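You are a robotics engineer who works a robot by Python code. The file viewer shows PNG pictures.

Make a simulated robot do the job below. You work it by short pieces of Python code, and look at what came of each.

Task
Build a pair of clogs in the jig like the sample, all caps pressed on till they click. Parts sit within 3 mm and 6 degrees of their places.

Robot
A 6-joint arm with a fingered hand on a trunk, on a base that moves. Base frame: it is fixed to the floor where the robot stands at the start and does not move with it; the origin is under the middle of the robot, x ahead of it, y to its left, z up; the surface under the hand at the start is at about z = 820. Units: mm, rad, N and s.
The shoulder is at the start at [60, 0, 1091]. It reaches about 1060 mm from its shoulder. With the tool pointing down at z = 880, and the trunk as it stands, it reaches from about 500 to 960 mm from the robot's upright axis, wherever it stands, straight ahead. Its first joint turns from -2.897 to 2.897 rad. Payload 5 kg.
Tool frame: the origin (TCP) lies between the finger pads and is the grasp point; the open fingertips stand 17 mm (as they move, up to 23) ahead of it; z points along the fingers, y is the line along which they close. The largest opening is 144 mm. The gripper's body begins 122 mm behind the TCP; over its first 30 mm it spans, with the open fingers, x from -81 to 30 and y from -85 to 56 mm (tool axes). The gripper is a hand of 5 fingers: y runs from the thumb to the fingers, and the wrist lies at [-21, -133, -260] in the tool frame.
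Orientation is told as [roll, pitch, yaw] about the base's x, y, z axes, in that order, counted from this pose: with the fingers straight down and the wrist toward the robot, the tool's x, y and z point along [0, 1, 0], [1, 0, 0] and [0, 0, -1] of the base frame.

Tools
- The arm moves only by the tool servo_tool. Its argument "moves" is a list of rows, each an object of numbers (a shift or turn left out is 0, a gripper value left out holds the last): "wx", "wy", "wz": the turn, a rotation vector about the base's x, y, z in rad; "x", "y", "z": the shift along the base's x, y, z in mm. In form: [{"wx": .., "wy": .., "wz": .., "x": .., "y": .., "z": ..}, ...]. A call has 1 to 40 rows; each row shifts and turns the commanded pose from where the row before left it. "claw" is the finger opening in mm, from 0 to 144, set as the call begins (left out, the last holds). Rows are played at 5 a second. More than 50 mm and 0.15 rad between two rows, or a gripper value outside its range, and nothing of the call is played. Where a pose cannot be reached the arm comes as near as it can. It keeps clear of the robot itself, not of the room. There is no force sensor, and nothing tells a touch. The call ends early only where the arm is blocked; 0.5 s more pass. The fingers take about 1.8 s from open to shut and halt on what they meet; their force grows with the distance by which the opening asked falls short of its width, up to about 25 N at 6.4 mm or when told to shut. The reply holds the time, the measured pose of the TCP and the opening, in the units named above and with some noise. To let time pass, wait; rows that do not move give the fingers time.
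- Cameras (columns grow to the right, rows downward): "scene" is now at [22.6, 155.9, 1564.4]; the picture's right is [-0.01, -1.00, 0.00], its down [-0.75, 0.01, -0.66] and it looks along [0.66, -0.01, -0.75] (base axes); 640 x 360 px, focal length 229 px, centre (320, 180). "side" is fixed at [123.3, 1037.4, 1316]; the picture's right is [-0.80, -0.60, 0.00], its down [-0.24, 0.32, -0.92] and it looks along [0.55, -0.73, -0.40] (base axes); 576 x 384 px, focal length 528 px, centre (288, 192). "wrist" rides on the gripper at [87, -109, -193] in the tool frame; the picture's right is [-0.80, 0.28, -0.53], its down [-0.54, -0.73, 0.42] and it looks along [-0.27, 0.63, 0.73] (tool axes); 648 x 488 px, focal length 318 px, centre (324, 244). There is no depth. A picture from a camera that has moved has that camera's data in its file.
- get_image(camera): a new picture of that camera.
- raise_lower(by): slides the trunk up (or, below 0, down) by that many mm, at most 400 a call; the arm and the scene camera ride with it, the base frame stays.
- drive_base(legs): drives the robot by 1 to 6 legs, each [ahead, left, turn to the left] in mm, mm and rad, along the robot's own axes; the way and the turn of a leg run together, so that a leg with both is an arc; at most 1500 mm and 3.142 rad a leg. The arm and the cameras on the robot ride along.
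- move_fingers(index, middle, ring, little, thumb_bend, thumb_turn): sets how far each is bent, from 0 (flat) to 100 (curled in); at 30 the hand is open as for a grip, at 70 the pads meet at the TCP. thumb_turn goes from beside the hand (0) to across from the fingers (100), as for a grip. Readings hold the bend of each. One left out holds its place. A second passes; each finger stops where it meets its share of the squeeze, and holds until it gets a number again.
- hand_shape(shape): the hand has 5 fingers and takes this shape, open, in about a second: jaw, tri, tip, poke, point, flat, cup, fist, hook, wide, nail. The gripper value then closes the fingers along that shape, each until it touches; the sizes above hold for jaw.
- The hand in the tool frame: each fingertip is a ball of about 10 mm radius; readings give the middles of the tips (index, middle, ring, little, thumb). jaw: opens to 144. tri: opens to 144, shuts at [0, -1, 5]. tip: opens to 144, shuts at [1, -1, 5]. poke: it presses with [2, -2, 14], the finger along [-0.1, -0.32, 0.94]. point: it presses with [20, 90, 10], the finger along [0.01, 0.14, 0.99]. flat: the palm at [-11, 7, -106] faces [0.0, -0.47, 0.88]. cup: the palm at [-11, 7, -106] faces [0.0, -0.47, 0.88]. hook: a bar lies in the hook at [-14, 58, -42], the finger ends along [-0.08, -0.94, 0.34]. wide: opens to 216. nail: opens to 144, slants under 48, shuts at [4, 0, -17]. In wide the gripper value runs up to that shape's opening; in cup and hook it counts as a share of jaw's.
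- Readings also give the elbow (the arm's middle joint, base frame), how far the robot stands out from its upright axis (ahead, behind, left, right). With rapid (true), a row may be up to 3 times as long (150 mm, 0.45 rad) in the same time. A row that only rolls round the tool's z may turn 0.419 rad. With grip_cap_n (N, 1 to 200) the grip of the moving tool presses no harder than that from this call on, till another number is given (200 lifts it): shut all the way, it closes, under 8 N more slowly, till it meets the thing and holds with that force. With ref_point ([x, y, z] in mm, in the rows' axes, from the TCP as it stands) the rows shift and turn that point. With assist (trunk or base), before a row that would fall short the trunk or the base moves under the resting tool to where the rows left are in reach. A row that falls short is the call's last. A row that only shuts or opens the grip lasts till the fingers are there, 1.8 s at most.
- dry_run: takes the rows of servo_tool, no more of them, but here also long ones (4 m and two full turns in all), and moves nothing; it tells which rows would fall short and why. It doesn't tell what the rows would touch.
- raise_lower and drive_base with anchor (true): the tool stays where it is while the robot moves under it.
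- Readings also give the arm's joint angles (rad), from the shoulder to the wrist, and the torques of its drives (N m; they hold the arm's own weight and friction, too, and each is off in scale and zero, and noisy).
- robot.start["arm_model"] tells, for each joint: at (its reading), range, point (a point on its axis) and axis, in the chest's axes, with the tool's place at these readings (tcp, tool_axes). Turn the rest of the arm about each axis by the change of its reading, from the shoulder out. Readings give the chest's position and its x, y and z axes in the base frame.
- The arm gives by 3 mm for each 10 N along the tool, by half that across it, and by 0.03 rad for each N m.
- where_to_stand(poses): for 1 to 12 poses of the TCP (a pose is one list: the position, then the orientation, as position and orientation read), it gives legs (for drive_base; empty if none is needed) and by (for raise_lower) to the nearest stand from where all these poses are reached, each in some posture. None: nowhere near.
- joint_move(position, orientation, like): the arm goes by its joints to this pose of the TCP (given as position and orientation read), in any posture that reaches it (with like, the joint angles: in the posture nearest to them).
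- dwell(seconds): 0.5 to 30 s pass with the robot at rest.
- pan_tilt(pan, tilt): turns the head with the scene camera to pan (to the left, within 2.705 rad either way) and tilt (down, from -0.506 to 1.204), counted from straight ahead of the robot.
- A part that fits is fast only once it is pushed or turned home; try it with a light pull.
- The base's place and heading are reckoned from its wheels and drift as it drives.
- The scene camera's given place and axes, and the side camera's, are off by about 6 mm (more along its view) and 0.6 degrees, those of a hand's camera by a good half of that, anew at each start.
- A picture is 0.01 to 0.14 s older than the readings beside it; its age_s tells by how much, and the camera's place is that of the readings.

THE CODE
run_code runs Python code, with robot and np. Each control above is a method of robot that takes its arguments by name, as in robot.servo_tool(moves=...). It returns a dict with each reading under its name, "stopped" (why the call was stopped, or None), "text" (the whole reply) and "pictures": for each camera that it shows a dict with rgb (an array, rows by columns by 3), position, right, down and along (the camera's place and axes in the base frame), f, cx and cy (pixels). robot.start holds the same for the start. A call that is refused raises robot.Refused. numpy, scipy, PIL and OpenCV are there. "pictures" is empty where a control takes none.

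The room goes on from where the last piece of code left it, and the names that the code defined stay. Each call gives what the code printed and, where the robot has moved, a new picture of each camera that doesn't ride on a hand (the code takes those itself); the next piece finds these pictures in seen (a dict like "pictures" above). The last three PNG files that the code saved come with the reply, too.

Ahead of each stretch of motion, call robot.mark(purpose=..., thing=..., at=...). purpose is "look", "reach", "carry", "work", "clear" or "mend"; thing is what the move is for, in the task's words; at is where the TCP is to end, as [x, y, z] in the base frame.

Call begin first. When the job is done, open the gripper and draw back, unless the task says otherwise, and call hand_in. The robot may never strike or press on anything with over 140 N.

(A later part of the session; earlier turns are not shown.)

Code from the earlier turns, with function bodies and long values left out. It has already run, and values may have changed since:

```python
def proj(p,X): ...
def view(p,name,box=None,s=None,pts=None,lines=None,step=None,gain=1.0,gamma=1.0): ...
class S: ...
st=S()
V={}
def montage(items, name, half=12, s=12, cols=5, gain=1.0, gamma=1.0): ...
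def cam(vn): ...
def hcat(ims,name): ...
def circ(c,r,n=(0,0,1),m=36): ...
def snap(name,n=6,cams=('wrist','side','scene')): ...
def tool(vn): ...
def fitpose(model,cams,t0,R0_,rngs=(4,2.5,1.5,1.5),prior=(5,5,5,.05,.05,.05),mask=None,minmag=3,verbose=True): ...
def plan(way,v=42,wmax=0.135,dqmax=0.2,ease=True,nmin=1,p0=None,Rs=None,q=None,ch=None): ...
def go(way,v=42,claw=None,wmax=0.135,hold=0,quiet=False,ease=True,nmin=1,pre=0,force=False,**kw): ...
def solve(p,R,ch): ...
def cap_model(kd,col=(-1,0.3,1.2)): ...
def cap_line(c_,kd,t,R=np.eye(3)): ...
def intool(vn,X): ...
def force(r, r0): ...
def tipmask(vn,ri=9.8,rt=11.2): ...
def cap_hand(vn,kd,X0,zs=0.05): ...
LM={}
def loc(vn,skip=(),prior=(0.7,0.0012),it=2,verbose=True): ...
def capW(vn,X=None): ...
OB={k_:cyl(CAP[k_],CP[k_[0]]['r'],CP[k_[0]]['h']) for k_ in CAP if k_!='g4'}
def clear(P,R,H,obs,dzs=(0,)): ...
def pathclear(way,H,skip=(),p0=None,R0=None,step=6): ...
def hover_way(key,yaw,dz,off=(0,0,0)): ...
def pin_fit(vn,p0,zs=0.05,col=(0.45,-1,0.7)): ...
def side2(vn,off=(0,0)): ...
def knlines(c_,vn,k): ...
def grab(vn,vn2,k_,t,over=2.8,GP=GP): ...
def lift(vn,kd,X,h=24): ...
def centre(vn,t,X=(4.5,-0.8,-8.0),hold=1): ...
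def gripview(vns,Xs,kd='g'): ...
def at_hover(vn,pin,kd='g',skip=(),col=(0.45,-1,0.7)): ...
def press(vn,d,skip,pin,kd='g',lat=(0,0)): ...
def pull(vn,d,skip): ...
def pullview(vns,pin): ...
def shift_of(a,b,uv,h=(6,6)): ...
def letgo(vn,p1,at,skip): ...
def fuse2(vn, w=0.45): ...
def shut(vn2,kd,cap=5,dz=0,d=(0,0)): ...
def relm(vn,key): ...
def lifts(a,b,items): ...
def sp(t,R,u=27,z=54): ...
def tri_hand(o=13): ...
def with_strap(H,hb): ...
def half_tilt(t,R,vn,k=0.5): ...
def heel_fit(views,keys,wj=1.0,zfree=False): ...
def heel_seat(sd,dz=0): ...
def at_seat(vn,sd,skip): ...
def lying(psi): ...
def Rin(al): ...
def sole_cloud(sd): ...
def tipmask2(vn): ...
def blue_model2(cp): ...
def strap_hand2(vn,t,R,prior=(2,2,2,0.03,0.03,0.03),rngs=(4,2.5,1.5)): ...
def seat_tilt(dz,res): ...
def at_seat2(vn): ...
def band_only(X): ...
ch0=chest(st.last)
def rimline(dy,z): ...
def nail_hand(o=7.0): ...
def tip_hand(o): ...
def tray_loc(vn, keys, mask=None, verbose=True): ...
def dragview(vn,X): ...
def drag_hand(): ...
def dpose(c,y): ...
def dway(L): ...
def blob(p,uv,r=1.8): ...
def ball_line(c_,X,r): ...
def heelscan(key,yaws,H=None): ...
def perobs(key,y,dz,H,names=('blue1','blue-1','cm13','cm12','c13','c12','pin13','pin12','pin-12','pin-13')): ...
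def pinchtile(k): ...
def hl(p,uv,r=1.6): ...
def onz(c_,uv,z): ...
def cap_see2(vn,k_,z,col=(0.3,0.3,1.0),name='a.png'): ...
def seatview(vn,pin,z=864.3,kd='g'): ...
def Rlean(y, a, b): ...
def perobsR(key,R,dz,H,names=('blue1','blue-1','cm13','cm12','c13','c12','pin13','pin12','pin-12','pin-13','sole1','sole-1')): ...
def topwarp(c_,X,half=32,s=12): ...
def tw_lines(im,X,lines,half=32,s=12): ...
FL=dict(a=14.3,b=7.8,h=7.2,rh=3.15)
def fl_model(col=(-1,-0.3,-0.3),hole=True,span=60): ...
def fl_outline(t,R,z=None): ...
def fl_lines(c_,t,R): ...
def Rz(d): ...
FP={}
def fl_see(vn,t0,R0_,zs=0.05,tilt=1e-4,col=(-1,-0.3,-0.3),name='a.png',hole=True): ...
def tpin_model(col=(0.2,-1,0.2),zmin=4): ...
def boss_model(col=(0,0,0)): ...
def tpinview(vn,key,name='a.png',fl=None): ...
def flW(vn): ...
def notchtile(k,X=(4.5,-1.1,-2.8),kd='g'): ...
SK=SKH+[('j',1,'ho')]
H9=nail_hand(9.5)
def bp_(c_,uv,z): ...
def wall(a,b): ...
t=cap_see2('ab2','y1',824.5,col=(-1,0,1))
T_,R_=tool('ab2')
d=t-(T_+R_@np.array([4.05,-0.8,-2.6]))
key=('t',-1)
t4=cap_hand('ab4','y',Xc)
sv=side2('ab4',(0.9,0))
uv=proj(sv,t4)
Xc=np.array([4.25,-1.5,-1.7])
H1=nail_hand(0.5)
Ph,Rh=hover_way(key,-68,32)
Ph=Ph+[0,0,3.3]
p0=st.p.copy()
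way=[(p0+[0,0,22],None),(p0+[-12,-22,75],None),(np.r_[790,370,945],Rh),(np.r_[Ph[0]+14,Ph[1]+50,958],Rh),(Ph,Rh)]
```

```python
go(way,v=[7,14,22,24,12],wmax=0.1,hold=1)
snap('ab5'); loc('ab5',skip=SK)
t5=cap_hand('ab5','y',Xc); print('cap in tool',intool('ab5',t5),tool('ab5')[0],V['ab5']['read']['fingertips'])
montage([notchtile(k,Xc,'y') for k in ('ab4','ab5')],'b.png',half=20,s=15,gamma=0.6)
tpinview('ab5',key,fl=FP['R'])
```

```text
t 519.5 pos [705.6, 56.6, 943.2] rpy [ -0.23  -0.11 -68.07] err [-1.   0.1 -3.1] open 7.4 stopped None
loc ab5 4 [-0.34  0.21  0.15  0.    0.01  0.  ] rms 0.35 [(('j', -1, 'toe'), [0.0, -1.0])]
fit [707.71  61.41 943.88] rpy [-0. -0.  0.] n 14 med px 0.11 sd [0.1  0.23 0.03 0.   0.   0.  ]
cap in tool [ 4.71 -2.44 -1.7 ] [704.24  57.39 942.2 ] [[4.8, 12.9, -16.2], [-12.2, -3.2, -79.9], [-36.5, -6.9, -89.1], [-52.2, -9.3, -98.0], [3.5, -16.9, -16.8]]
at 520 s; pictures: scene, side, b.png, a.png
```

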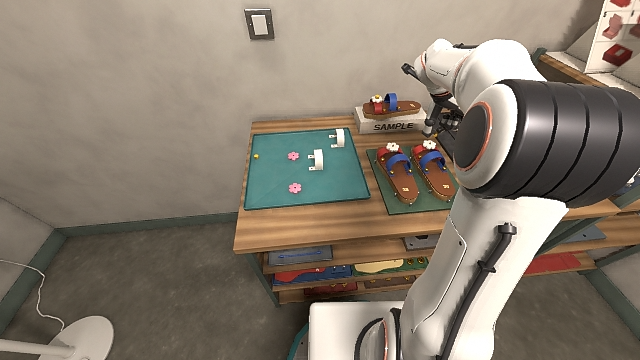

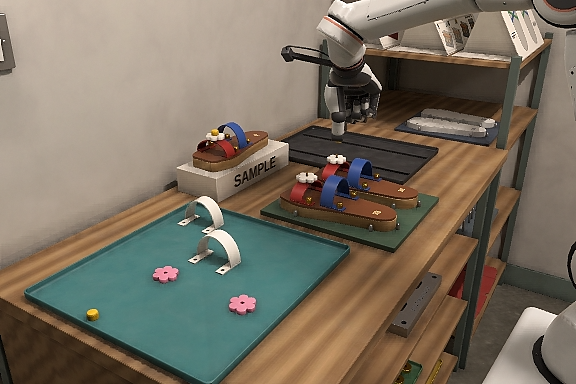

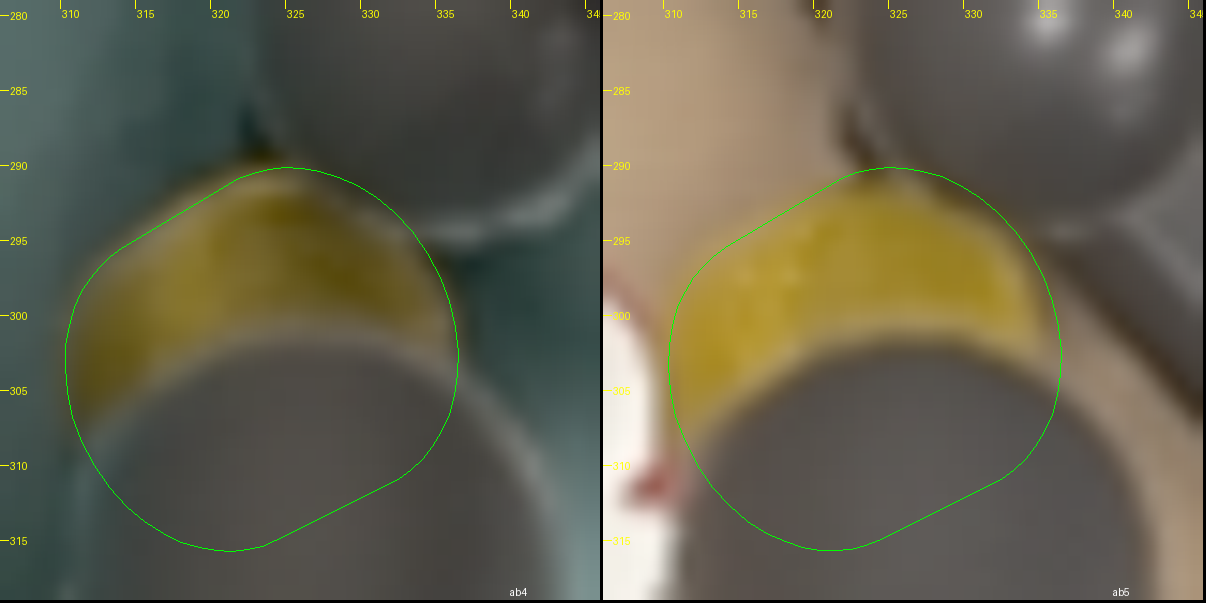

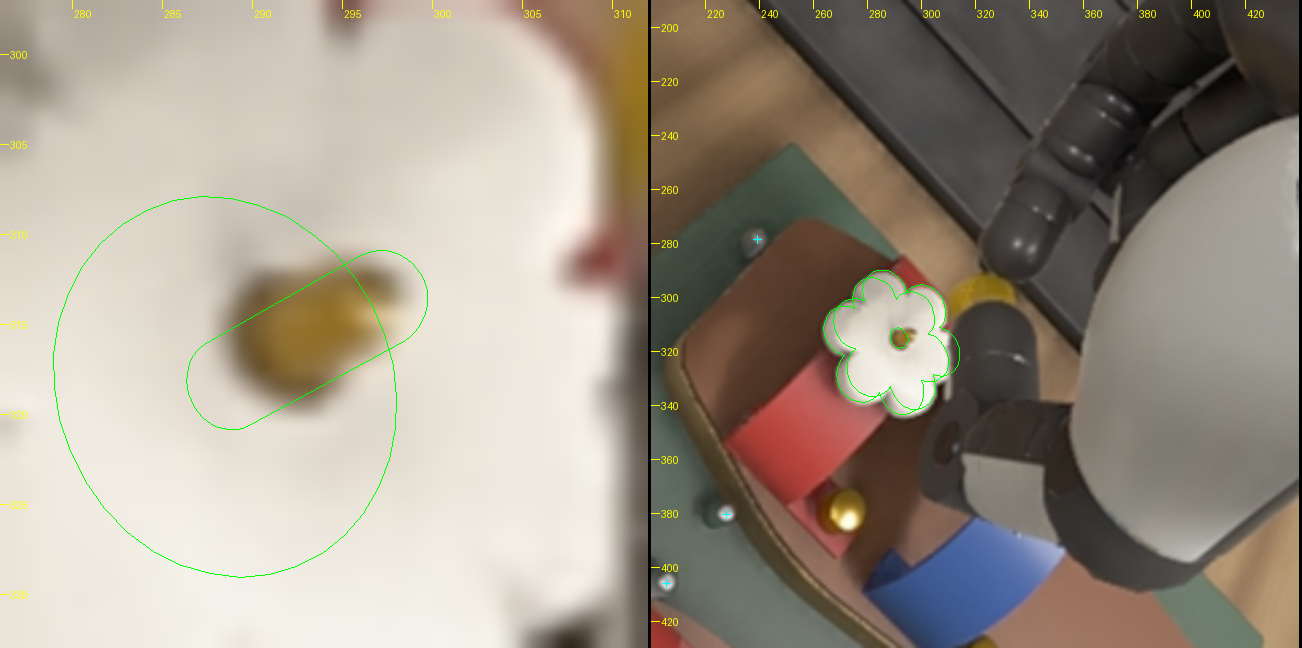

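```python
c_=cam('ab5')
for z in (-1.7,-1.0,-0.3,0.4):
    t5=cap_hand('ab5','y',np.array([4.2,-1.8,z])); print(z,intool('ab5',t5))
tf,Rf=fl_see('ab5',FP['R'][0],Rz(34),zs=0.05,tilt=0.02,col=(-0.2,-1,-1),hole=False,name='c.png'); print(tf)
pf=pin_fit('ab5',LM[key]+[0.7,0,-8],col=(0.3,0.6,1)); print(pf+[0,0,8])
uv=proj(c_,LM[key])
a=view(c_,None,(uv[0]-12,uv[1]-9,uv[0]+8,uv[1]+11),30,gamma=1.3,lines=[cap_line(c_,'pin',pf),proj(c_,circ([0,0,FL['h']],FL['rh'],m=25)@Rf.T+tf)],step=5)
sv=side2('ab5',(0.9,0)); uv=proj(sv,capW('ab5')); b=view(sv,None,(uv[0]-12,uv[1]-14,uv[0]+12,uv[1]+10),25,gamma=0.6,lines=[cap_line(sv,'y',capW('ab5'))])
hcat([a,b],'a.png')
```

```text
fit [707.71  61.41 943.88] rpy [-0. -0.  0.] n 14 med px 0.11 sd [0.1  0.23 0.03 0.   0.   0.  ]
-1.7 [ 4.71 -2.44 -1.7 ]
fit [707.61  60.87 943.18] rpy [-0. -0.  0.] n 14 med px 0.1 sd [0.1  0.21 0.02 0.   0.   0.  ]
-1.0 [ 4.42 -1.98 -1.  ]
fit [707.51  60.34 942.48] rpy [-0. -0.  0.] n 14 med px 0.1 sd [0.09 0.19 0.02 0.   0.   0.  ]
-0.3 [ 4.13 -1.52 -0.3 ]
fit [707.41  59.8  941.78] rpy [-0. -0.  0.] n 14 med px 0.09 sd [0.09 0.18 0.02 0.   0.   0.  ]
0.4 [ 3.84 -1.06  0.4 ]
fit [710.51  60.06 895.4 ] rpy [ 0.97 -0.46 33.92] n 35 med px 0.08 sd [0.09 0.09 0.03 0.6  0.58 0.4 ]
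flower in tool [ 6.96 -0.19 46.78] valley - hand yaw 12.040247428378734 tool [704.24  57.39 942.2 ] cmd [706.62  56.52 946.3 ]
[710.51  60.06 895.4 ]
fit [710.65  60.95 902.7 ] rpy [-0. -0.  0.] n 22 med px 0.17 sd [0.11 0.15 0.03 0.   0.   0.  ]
[710.65  60.95 910.7 ]
at 520 s; pictures: c.png, a.png
```

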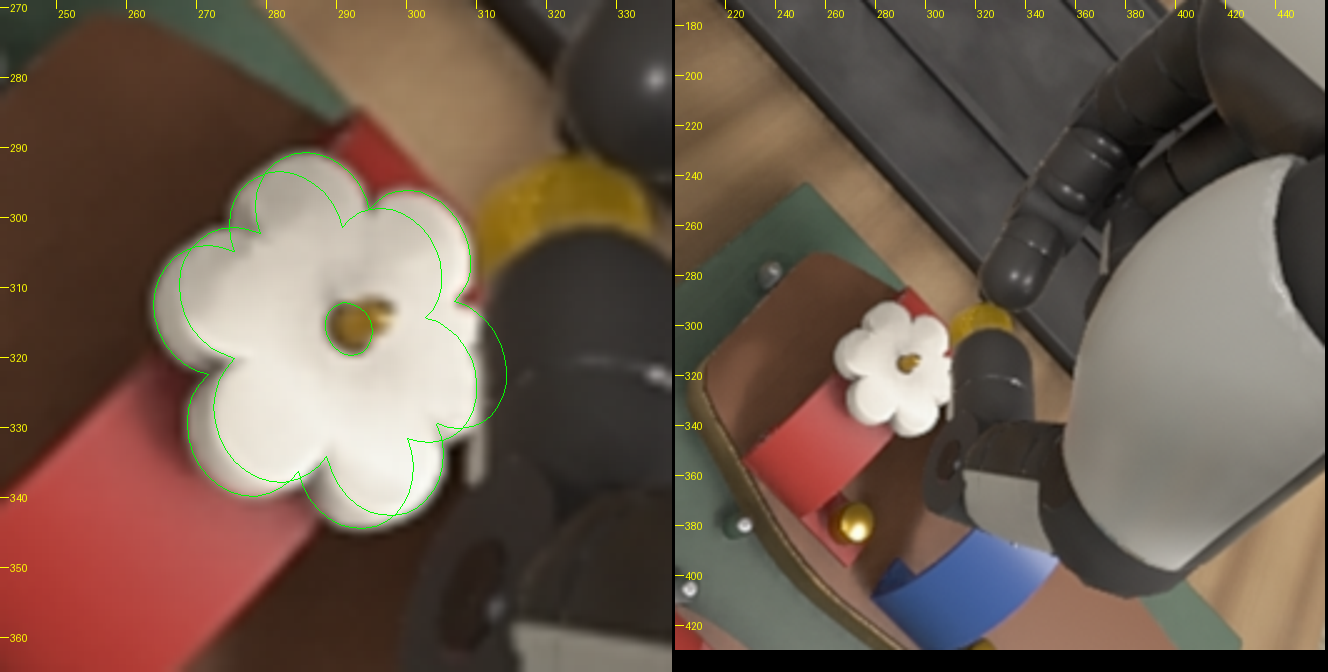

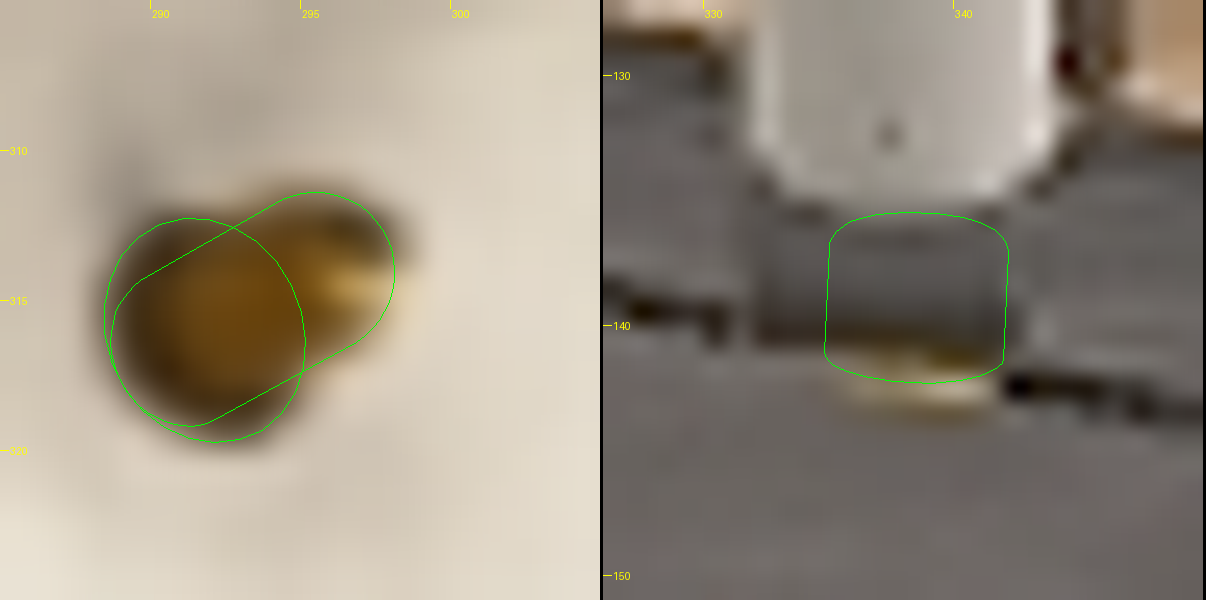

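```python
Xc=np.array([4.15,-1.55,-0.35]); LM[key]=np.array([710.5,60.4,910.7]); pin=LM[key]
r0=st.last
d=pin+[0,0,2+2.4]-capW('ab5'); print(d); d[:2]*=0.85
go([(st.p+[d[0],d[1],d[2]*0.5],None),(st.p+d,None)],v=8,hold=1)
snap('ab6'); loc('ab6',skip=SK)
t6=cap_hand('ab6','y',Xc); print('cap in tool',intool('ab6',t6),'cap-pin',capW('ab6')-pin-[0,0,2],V['ab6']['read']['fingertips'])
tf,Rf=fl_see('ab6',tf,Rf,zs=0.05,tilt=0.02,col=(-0.2,-1,-1),hole=False,name='c.png'); print(tf)
c_=cam('ab6'); tc=capW('ab6'); uv=proj(c_,tc)
a=view(c_,None,(uv[0]-25,uv[1]-25,uv[0]+25,uv[1]+25),12,gamma=0.8,lines=[cap_line(c_,'y',tc),cap_line(c_,'pin',pin-[0,0,8])])
sv=side2('ab6',(0.9,0)); uv=proj(sv,tc); b=view(sv,None,(uv[0]-14,uv[1]-14,uv[0]+14,uv[1]+14),22,gamma=0.6,lines=[cap_line(sv,'y',tc),cap_line(sv,'pin',pin-[0,0,8])]+fl_lines(sv,tf,Rf))
hcat([a,b],'a.png')
```

```text
[  2.98   0.03 -27.43]
t 520.9 pos [707.2, 57.1, 916.0] rpy [ -0.23  -0.11 -68.07] err [-2.   0.6 -2.9] open 7.3 stopped None
loc ab6 4 [-0.15  0.43 -0.19  0.01  0.    0.04] rms 0.36 [(('j', -1, 'toe'), [-0.2, -0.9])]
fit [710.77  60.35 915.45] rpy [-0. -0.  0.] n 14 med px 0.12 sd [0.09 0.21 0.02 0.   0.   0.  ]
cap in tool [ 4.42 -1.49 -0.35] cap-pin [-0.01 -0.1   2.75] [[4.8, 12.9, -16.2], [-11.8, -3.7, -80.9], [-34.8, -6.9, -91.1], [-52.2, -9.3, -98.0], [3.5, -16.9, -16.8]]
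fit [710.46  59.73 895.4 ] rpy [ 0.96 -0.39 33.87] n 26 med px 0.1 sd [0.09 0.12 0.02 0.51 0.55 0.46]
flower in tool [ 3.96 -1.08 19.7 ] valley - hand yaw 12.001710643696867 tool [707.22  57.31 915.11] cmd [709.16  56.54 918.87]
[710.46  59.73 895.4 ]
at 521 s; pictures: scene, side, c.png, a.png
```

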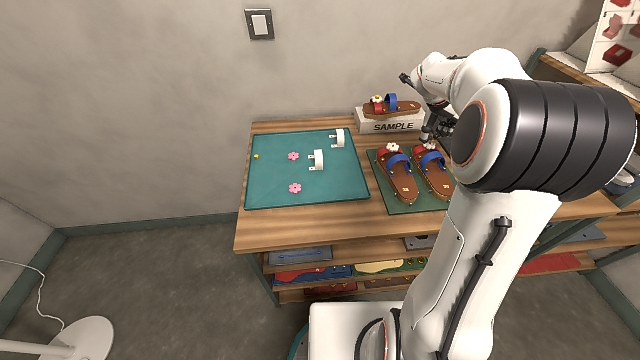

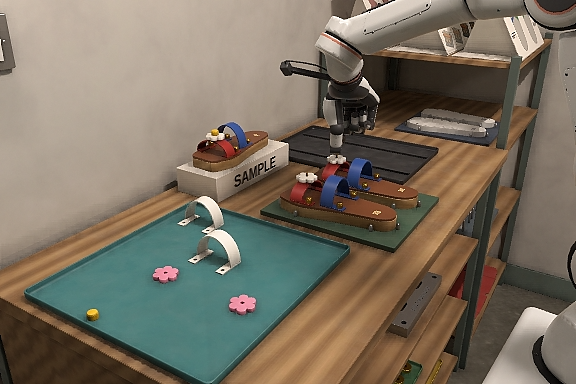

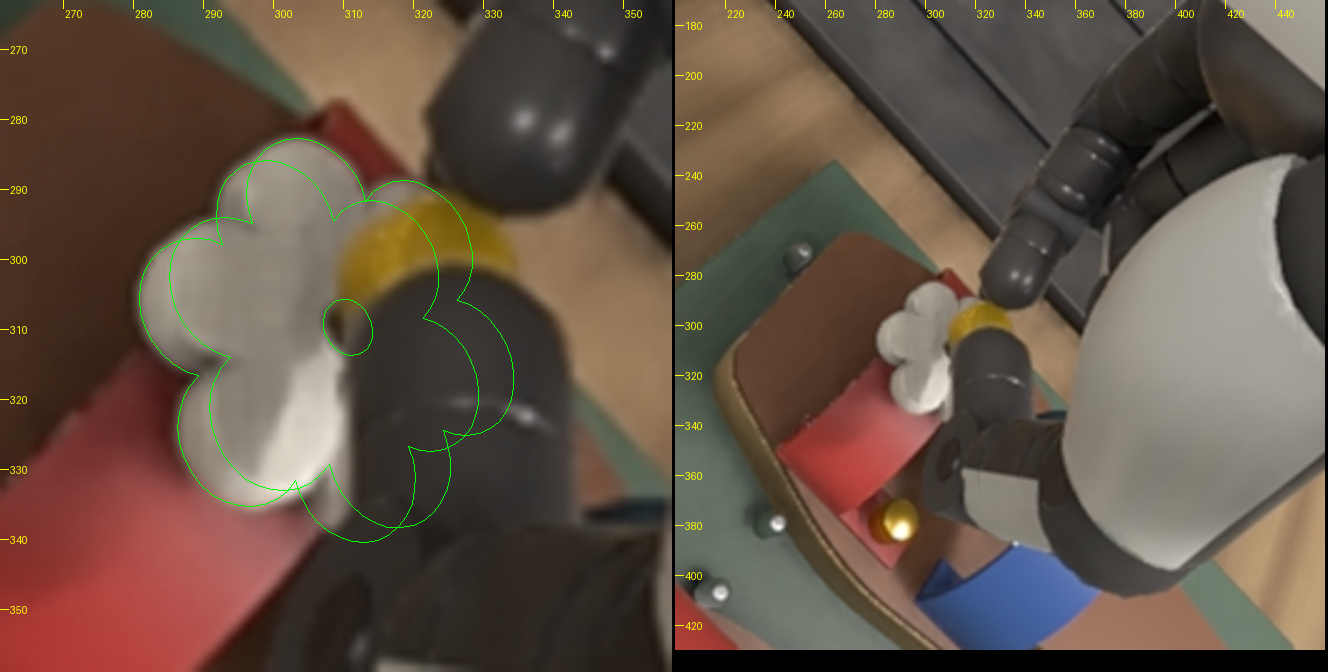

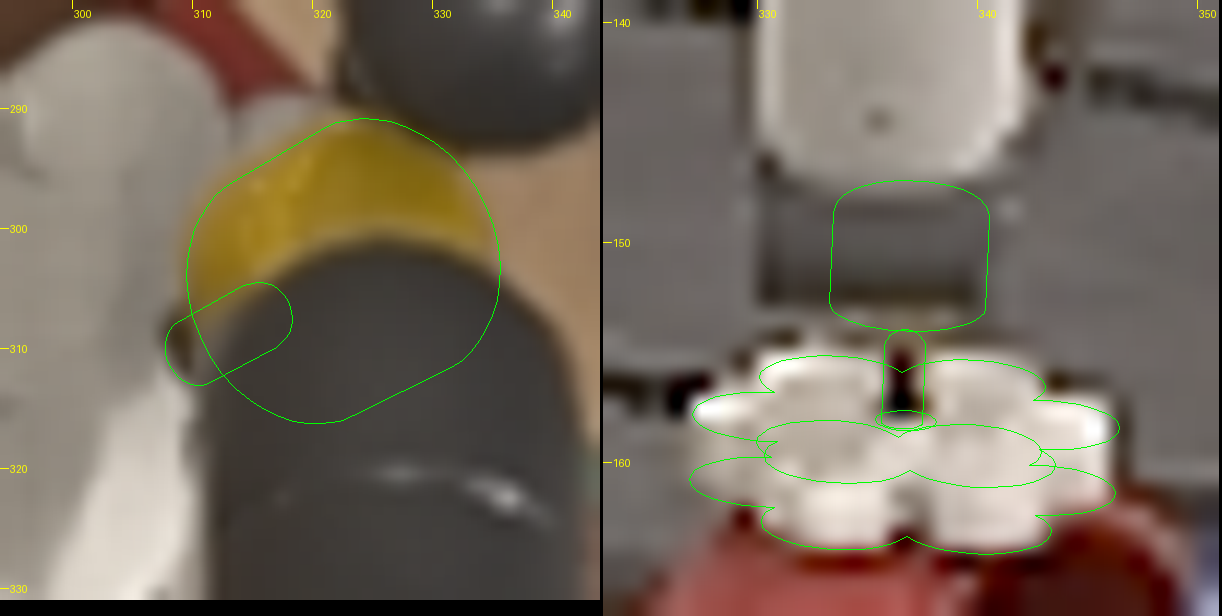

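```python
r0=st.last; off=tool('ab6')[0][2]-st.p[2]; print('off',off)
go([(st.p+[0,-0.15,-8.0],None)],v=1.8,ease=False,hold=1)
snap('ab7'); loc('ab7',skip=SK)
print('force',force(st.last,r0),'defl',tool('ab7')[0][2]-st.p[2])
t7=cap_hand('ab7','y',Xc); print('cap in tool',intool('ab7',t7),'cap',capW('ab7'),V['ab7']['read']['fingertips'])
def yview(vn,tf,Rf):
    c_=cam(vn); tc=capW(vn); uv=proj(c_,tc)
    a=view(c_,None,(uv[0]-36,uv[1]-30,uv[0]+24,uv[1]+30),10,gamma=0.8,lines=[cap_line(c_,'y',tc),proj(c_,fl_outline(tf,Rf))])
    sv=side2(vn,(0.9,0)); uv=proj(sv,tc); b=view(sv,None,(uv[0]-14,uv[1]-14,uv[0]+14,uv[1]+14),22,gamma=0.6,lines=[cap_line(sv,'y',tc)])
    hcat([a,b],'a.png')
yview('ab7',tf,Rf)
```

```text
off -3.756415770020226
t 522.2 pos [708.0, 57.1, 907.5] rpy [ -0.23  -0.11 -68.07] err [-1.2  0.7 -3.4] open 7.3 stopped None
loc ab7 3 [ 0.61 -0.01  0.54 -0.01 -0.02  0.01] rms 0.32 [(('j', -1, 'toe'), [0.0, -0.8])]
force (array([ 1.03, -0.75, -1.47]), -1.0210415050837869) defl -3.165635499009909
fit [711.07  59.88 908.04] rpy [-0. -0.  0.] n 14 med px 0.09 sd [0.09 0.2  0.02 0.   0.   0.  ]
cap in tool [ 4.34 -1.26 -0.35] cap [710.78  60.07 908.04] [[4.8, 12.9, -16.2], [-11.8, -3.7, -80.9], [-34.8, -6.9, -91.1], [-52.2, -9.3, -98.0], [3.5, -16.9, -16.8]]
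at 522 s; pictures: scene, side, a.png
```

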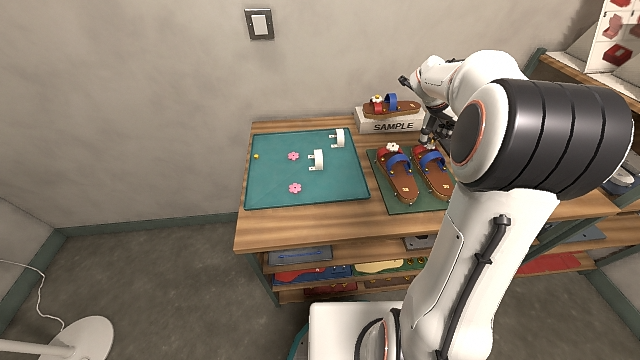

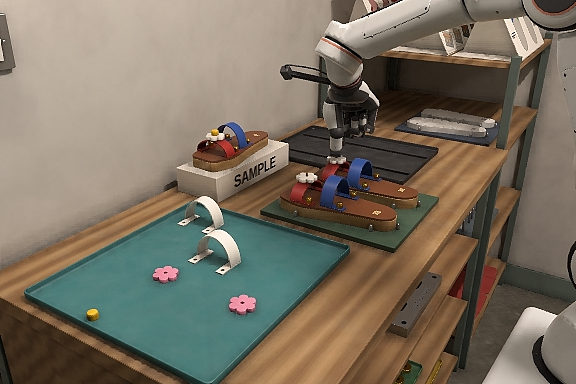

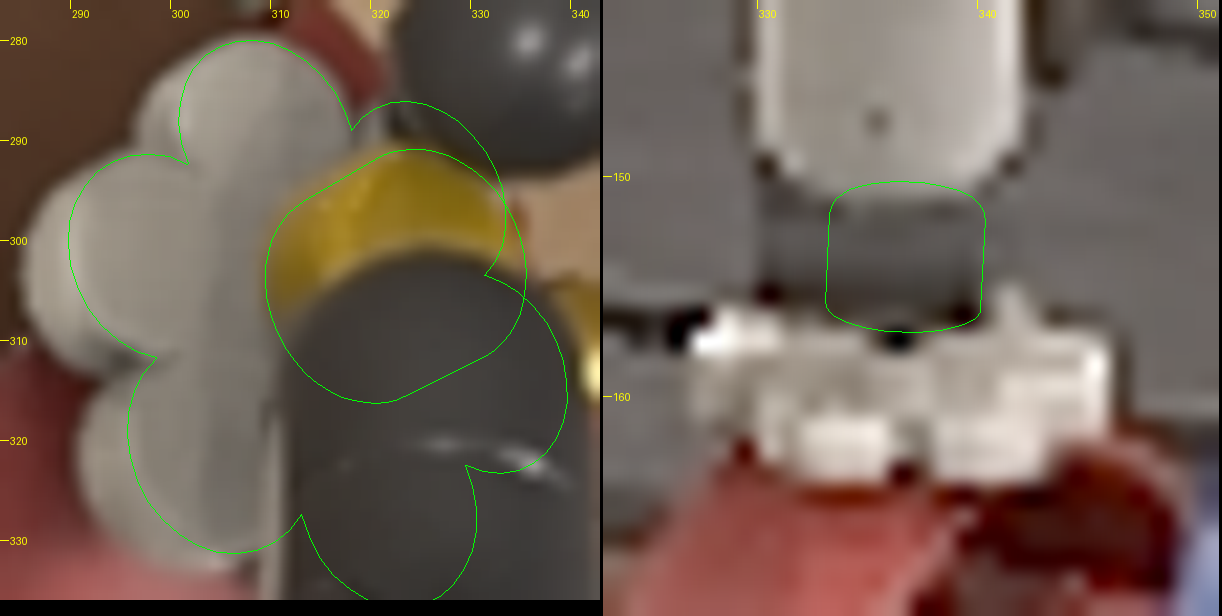

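```python
r0=st.last; off=tool('ab7')[0][2]-st.p[2]
robot.mark(purpose='work',thing='yellow cap',at=list(map(float,st.p-[0,0,9])))
df=press('ab8',5.4+8.3,SK,pin,'y')
t8=cap_hand('ab8','y',Xc); print('cap in tool',intool('ab8',t8),V['ab8']['read']['fingertips'])
yview('ab8',tf,Rf)
```

```text
t 524.1 pos [709.5, 56.9, 904.3] rpy [  0.29  -0.46 -67.9 ] err [0.3 0.5 7.1] open 7.9 stopped None
loc ab8 4 [-0.12  0.32 -0.22  0.01 -0.   -0.  ] rms 0.32 [(('j', -1, 'toe'), [-0.1, -0.8])]
press force (array([ 0.8,  0.7, 17.5]), 17.708297544037354) tool [708.47  56.88 903.19] deflection 6.019641513321062 cap z 903.5354959842435
fit [711.54  58.67 903.54] rpy [-0.  0.  0.] n 13 med px 0.12 sd [0.11 0.2  0.03 0.   0.   0.  ]
cap in tool [ 3.52 -0.5  -0.34] [[4.0, 14.2, -14.9], [-13.6, -2.9, -83.1], [-35.8, -5.0, -93.5], [-53.0, -7.5, -99.5], [2.9, -17.7, -17.8]]
at 524 s; pictures: scene, side, a.png
```

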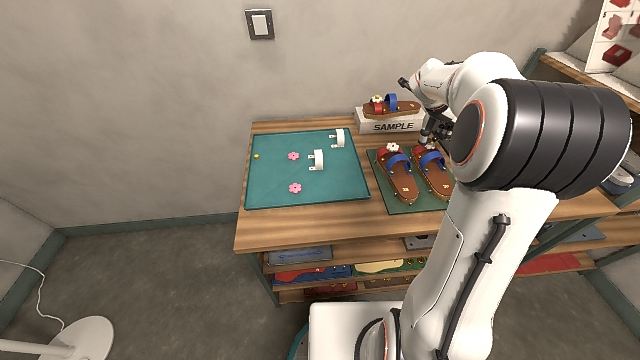

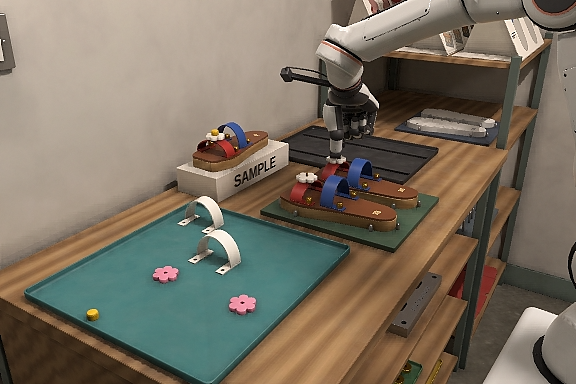

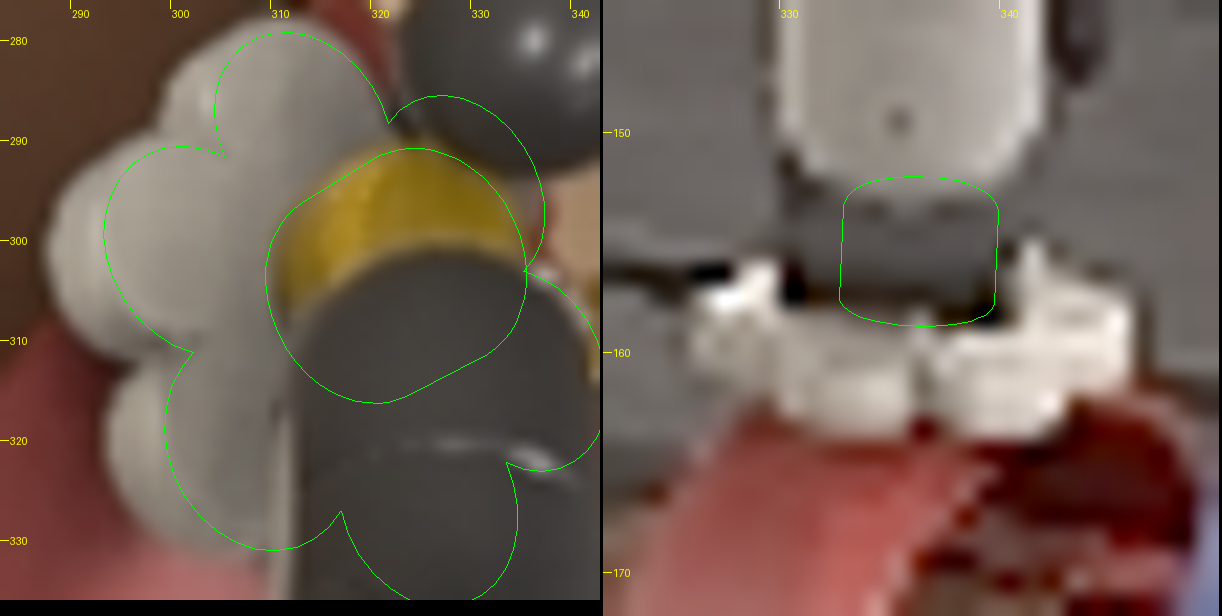

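```python
tf8,Rf8=fl_see('ab8',tf,Rf,zs=0.05,tilt=0.02,col=(-0.2,-1,-1),hole=False,name='c.png'); print(tf8)
tf7,Rf7=fl_see('ab7',tf,Rf,zs=0.05,tilt=0.02,col=(-0.2,-1,-1),hole=False,name='c.png'); print(tf7)
for z in (0.6,-0.35,-1.3,-2.3,-3.3):
    t8=cap_hand('ab8','y',np.array([4.0,-1.5,z])); print(z,intool('ab8',t8),t8-tf8)
montage([notchtile(k,Xc,'y') for k in ('ab6','ab7','ab8')],'a.png',half=20,s=11,gamma=0.7)
```

```text
fit [711.73  59.32 895.4 ] rpy [ 0.81 -0.27 34.04] n 22 med px 0.09 sd [0.11 0.15 0.02 0.59 0.55 0.56]
flower in tool [ 3.92 -1.1   7.79] valley - hand yaw 11.952873975308165 tool [708.47  56.88 903.19] cmd [709.16  56.39 897.17]
[711.73  59.32 895.4 ]
fit [710.67  59.46 895.4 ] rpy [ 0.87 -0.3  33.45] n 24 med px 0.08 sd [0.1  0.13 0.02 0.53 0.53 0.51]
flower in tool [ 3.86 -1.02 12.29] valley - hand yaw 11.6416154216505 tool [707.5   57.09 907.7 ] cmd [709.16  56.39 897.17]
[710.67  59.46 895.4 ]
fit [711.42  58.   902.59] rpy [-0.  0.  0.] n 13 med px 0.12 sd [0.11 0.2  0.03 0.   0.   0.  ]
0.6 [3.15 0.07 0.61] [-0.32 -1.32  7.19]
fit [711.54  58.67 903.54] rpy [-0.  0.  0.] n 13 med px 0.12 sd [0.11 0.2  0.02 0.   0.   0.  ]
-0.35 [ 3.52 -0.5  -0.34] [-0.19 -0.65  8.14]
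fit [711.66  59.34 904.49] rpy [-0.  0.  0.] n 13 med px 0.11 sd [0.11 0.2  0.02 0.   0.   0.  ]
-1.3 [ 3.89 -1.07 -1.3 ] [-0.07  0.02  9.09]
fit [711.79  60.02 905.49] rpy [-0.  0.  0.] n 12 med px 0.1 sd [0.11 0.2  0.02 0.   0.   0.  ]
-2.3 [ 4.27 -1.64 -2.3 ] [ 0.06  0.7  10.09]
fit [711.92  60.73 906.49] rpy [-0. -0.  0.] n 12 med px 0.1 sd [0.11 0.21 0.03 0.   0.   0.  ]
-3.3 [ 4.65 -2.24 -3.3 ] [ 0.19  1.41 11.09]
at 524 s; pictures: c.png, a.png
```

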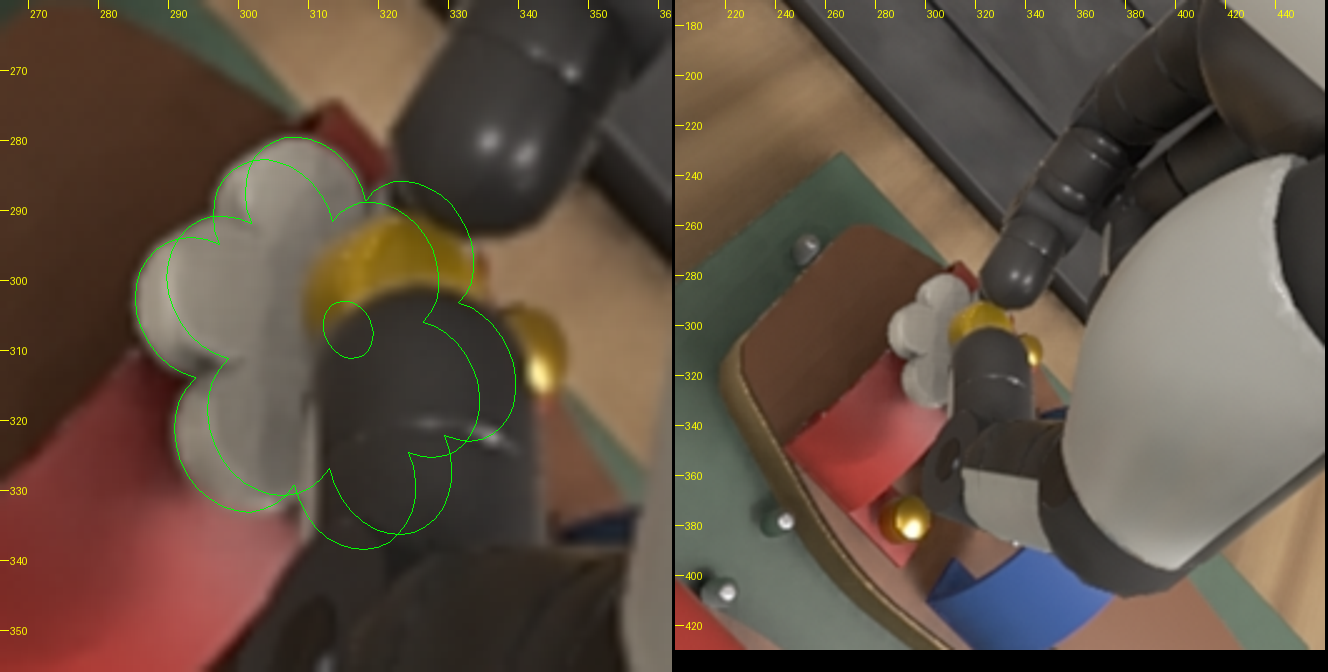

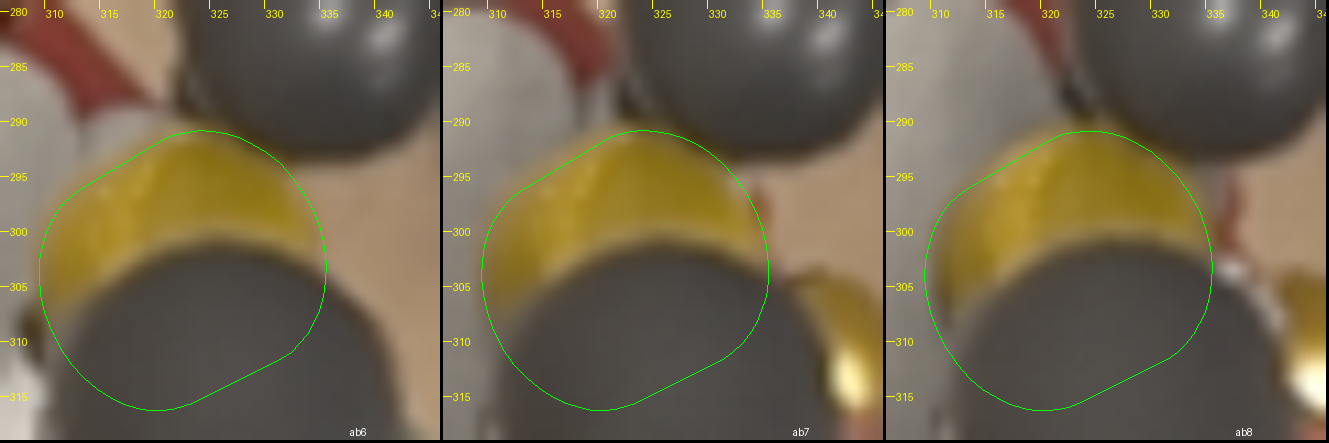

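```python
pull('ab9',df-off+4.0,SK)
print('defl',tool('ab9')[0][2]-st.p[2])
tf9,Rf9=fl_see('ab9',tf8,Rf8,zs=0.05,tilt=0.02,col=(-0.2,-1,-1),hole=False,name='c.png'); print(tf9)
for z in (2.6,1.6,0.6,-0.35,-1.3):
    t9=cap_hand('ab9','y',np.array([4.0,-1.5,z])); print(z,intool('ab9',t9),t9-tf9)
montage([notchtile(k,Xc,'y') for k in ('ab7','ab8','ab9')],'a.png',half=20,s=11,gamma=0.7)
print(V['ab9']['read']['fingertips'])
```

```text
t 525.4 pos [708.6, 56.8, 906.8] rpy [ -0.29  -0.06 -68.12] err [-0.6  0.4 -3.6] open 6.0 stopped None
loc ab9 3 [-0.37 -0.29  1.44 -0.03  0.01 -0.  ] rms 0.23 []
pull force (array([-1.42,  0.18, -1.81]), -2.3294764805553636) tool [707.37  57.04 906.79] open 6.0
defl -3.566907458557239
fit [711.16  58.01 895.4 ] rpy [-0.93  0.67 33.09] n 22 med px 0.11 sd [0.11 0.21 0.03 1.08 0.64 0.59]
flower in tool [ 3.94  0.51 11.37] valley - hand yaw 11.217889681874908 tool [707.37  57.04 906.79] cmd [709.16  56.39 910.35]
[711.16  58.01 895.4 ]
fit [710.67  58.25 904.17] rpy [0. 0. 0.] n 13 med px 0.1 sd [0.09 0.24 0.03 0.   0.   0.  ]
2.6 [3.52 0.11 2.6 ] [-0.5   0.23  8.77]
fit [710.8   58.93 905.17] rpy [-0.  0.  0.] n 13 med px 0.12 sd [0.09 0.24 0.03 0.   0.   0.  ]
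1.6 [ 3.9  -0.47  1.6 ] [-0.36  0.91  9.77]
fit [710.95  59.6  906.17] rpy [-0.  0.  0.] n 13 med px 0.1 sd [0.09 0.23 0.02 0.   0.   0.  ]
0.6 [ 4.28 -1.04  0.6 ] [-0.22  1.58 10.77]
fit [711.08  60.23 907.12] rpy [-0.  0.  0.] n 13 med px 0.08 sd [0.1  0.23 0.02 0.   0.   0.  ]
-0.35 [ 4.63 -1.58 -0.35] [-0.08  2.22 11.72]
fit [711.21  60.88 908.07] rpy [-0.  0.  0.] n 13 med px 0.08 sd [0.1  0.22 0.02 0.   0.   0.  ]
-1.3 [ 5.   -2.13 -1.3 ] [ 0.05  2.87 12.67]
[[4.6, 12.7, -14.1], [-13.6, -2.9, -83.1], [-35.8, -5.0, -93.5], [-53.0, -7.5, -99.5], [2.9, -16.8, -17.1]]
at 525 s; pictures: scene, side, c.png, a.png
```

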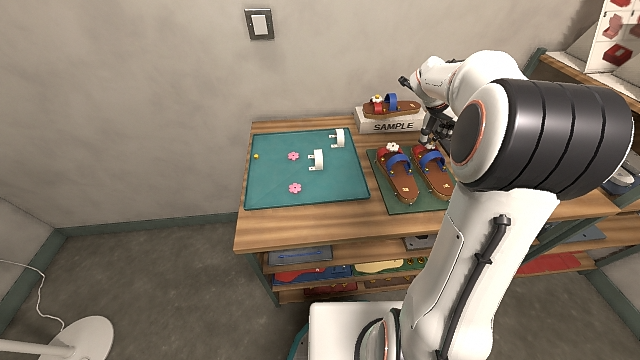

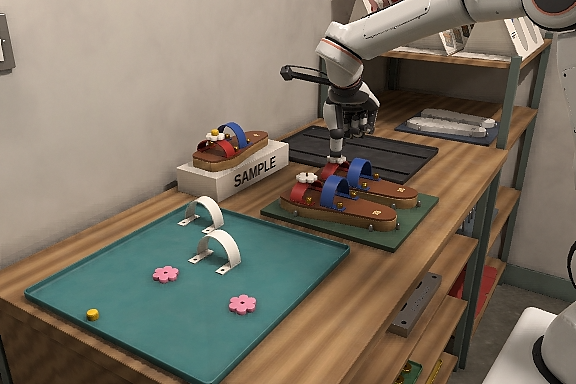

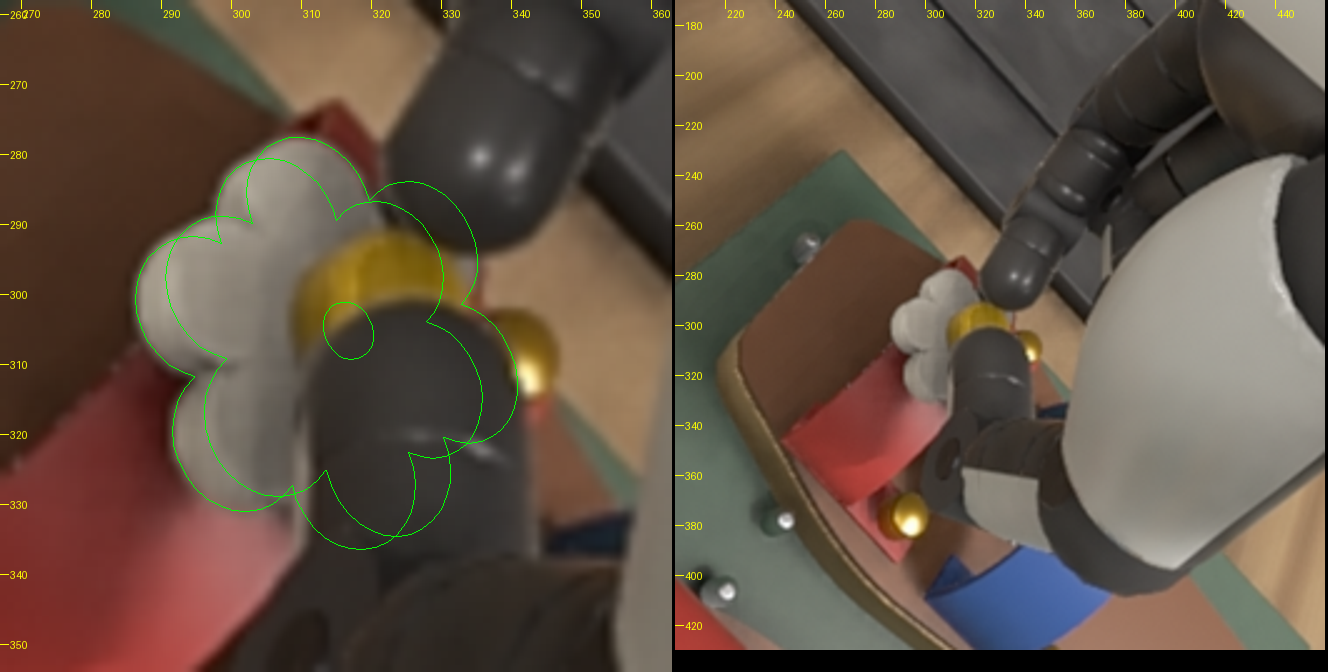

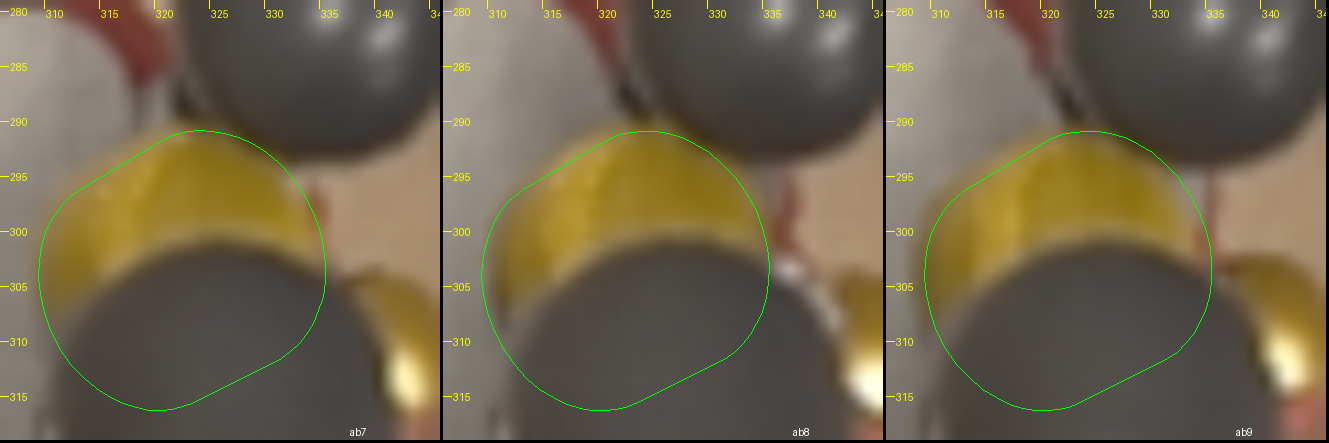

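```python
go([(st.p-[0,0,2.8],None)],v=2,ease=False)
robot.mark(purpose='clear',thing='yellow cap',at=list(map(float,st.p+[0,0,40])))
r=robot.servo_tool(moves=[dict(x=0.0)],claw=27,grip_cap_n=25); st.last=r; print(r['opening'])
snap('ab10'); loc('ab10',skip=SK)
tf10,Rf10=fl_see('ab10',tf8,Rf8,zs=0.05,tilt=0.02,col=(-0.2,-1,-1),hole=False,name='c.png'); print(tf10)
c_=cam('ab10')
for z in (902.6,903.6,904.6):
    t_,_=fitpose(cap_model('y',(0,0,1)),[c_],np.r_[tf10[:2],z],np.eye(3),mask=tipmask('ab10',11,12.5),prior=(4,4,0.05,1e-4,1e-4,1e-4),rngs=(4,2.5,1.5),minmag=2.0); print(t_-tf10)
seatview('ab10',tf10,903.6,'y')
```

```text
t 526.4 pos [707.7, 56.5, 905.3] rpy [ -0.29  -0.11 -68.01] err [-1.5  0.1 -2.3] open 7.8 stopped None
27.4
loc ab10 4 [ 0.1   0.36 -0.29  0.01 -0.01  0.05] rms 0.47 [(('j', -1, 'toe'), [-0.1, -1.2])]
fit [710.89  59.56 895.4 ] rpy [ 0.8  -0.23 34.16] n 32 med px 0.1 sd [0.08 0.09 0.02 0.39 0.48 0.4 ]
flower in tool [ 4.7  -1.53  8.01] valley - hand yaw 12.365078340832639 tool [707.12  56.41 903.43] cmd [709.16  56.39 907.55]
[710.89  59.56 895.4 ]
fit [710.97  58.83 902.6 ] rpy [-0. -0. -0.] n 25 med px 0.18 sd [0.09 0.14 0.03 0.   0.   0.  ]
[ 0.07 -0.73  7.2 ]
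fit [711.09  59.5  903.6 ] rpy [-0. -0. -0.] n 25 med px 0.17 sd [0.08 0.13 0.03 0.   0.   0.  ]
[ 0.2  -0.06  8.2 ]
fit [711.21  60.15 904.6 ] rpy [-0. -0. -0.] n 23 med px 0.14 sd [0.08 0.13 0.03 0.   0.   0.  ]
[0.32 0.59 9.2 ]
at 528 s; pictures: scene, side, c.png, a.png
```

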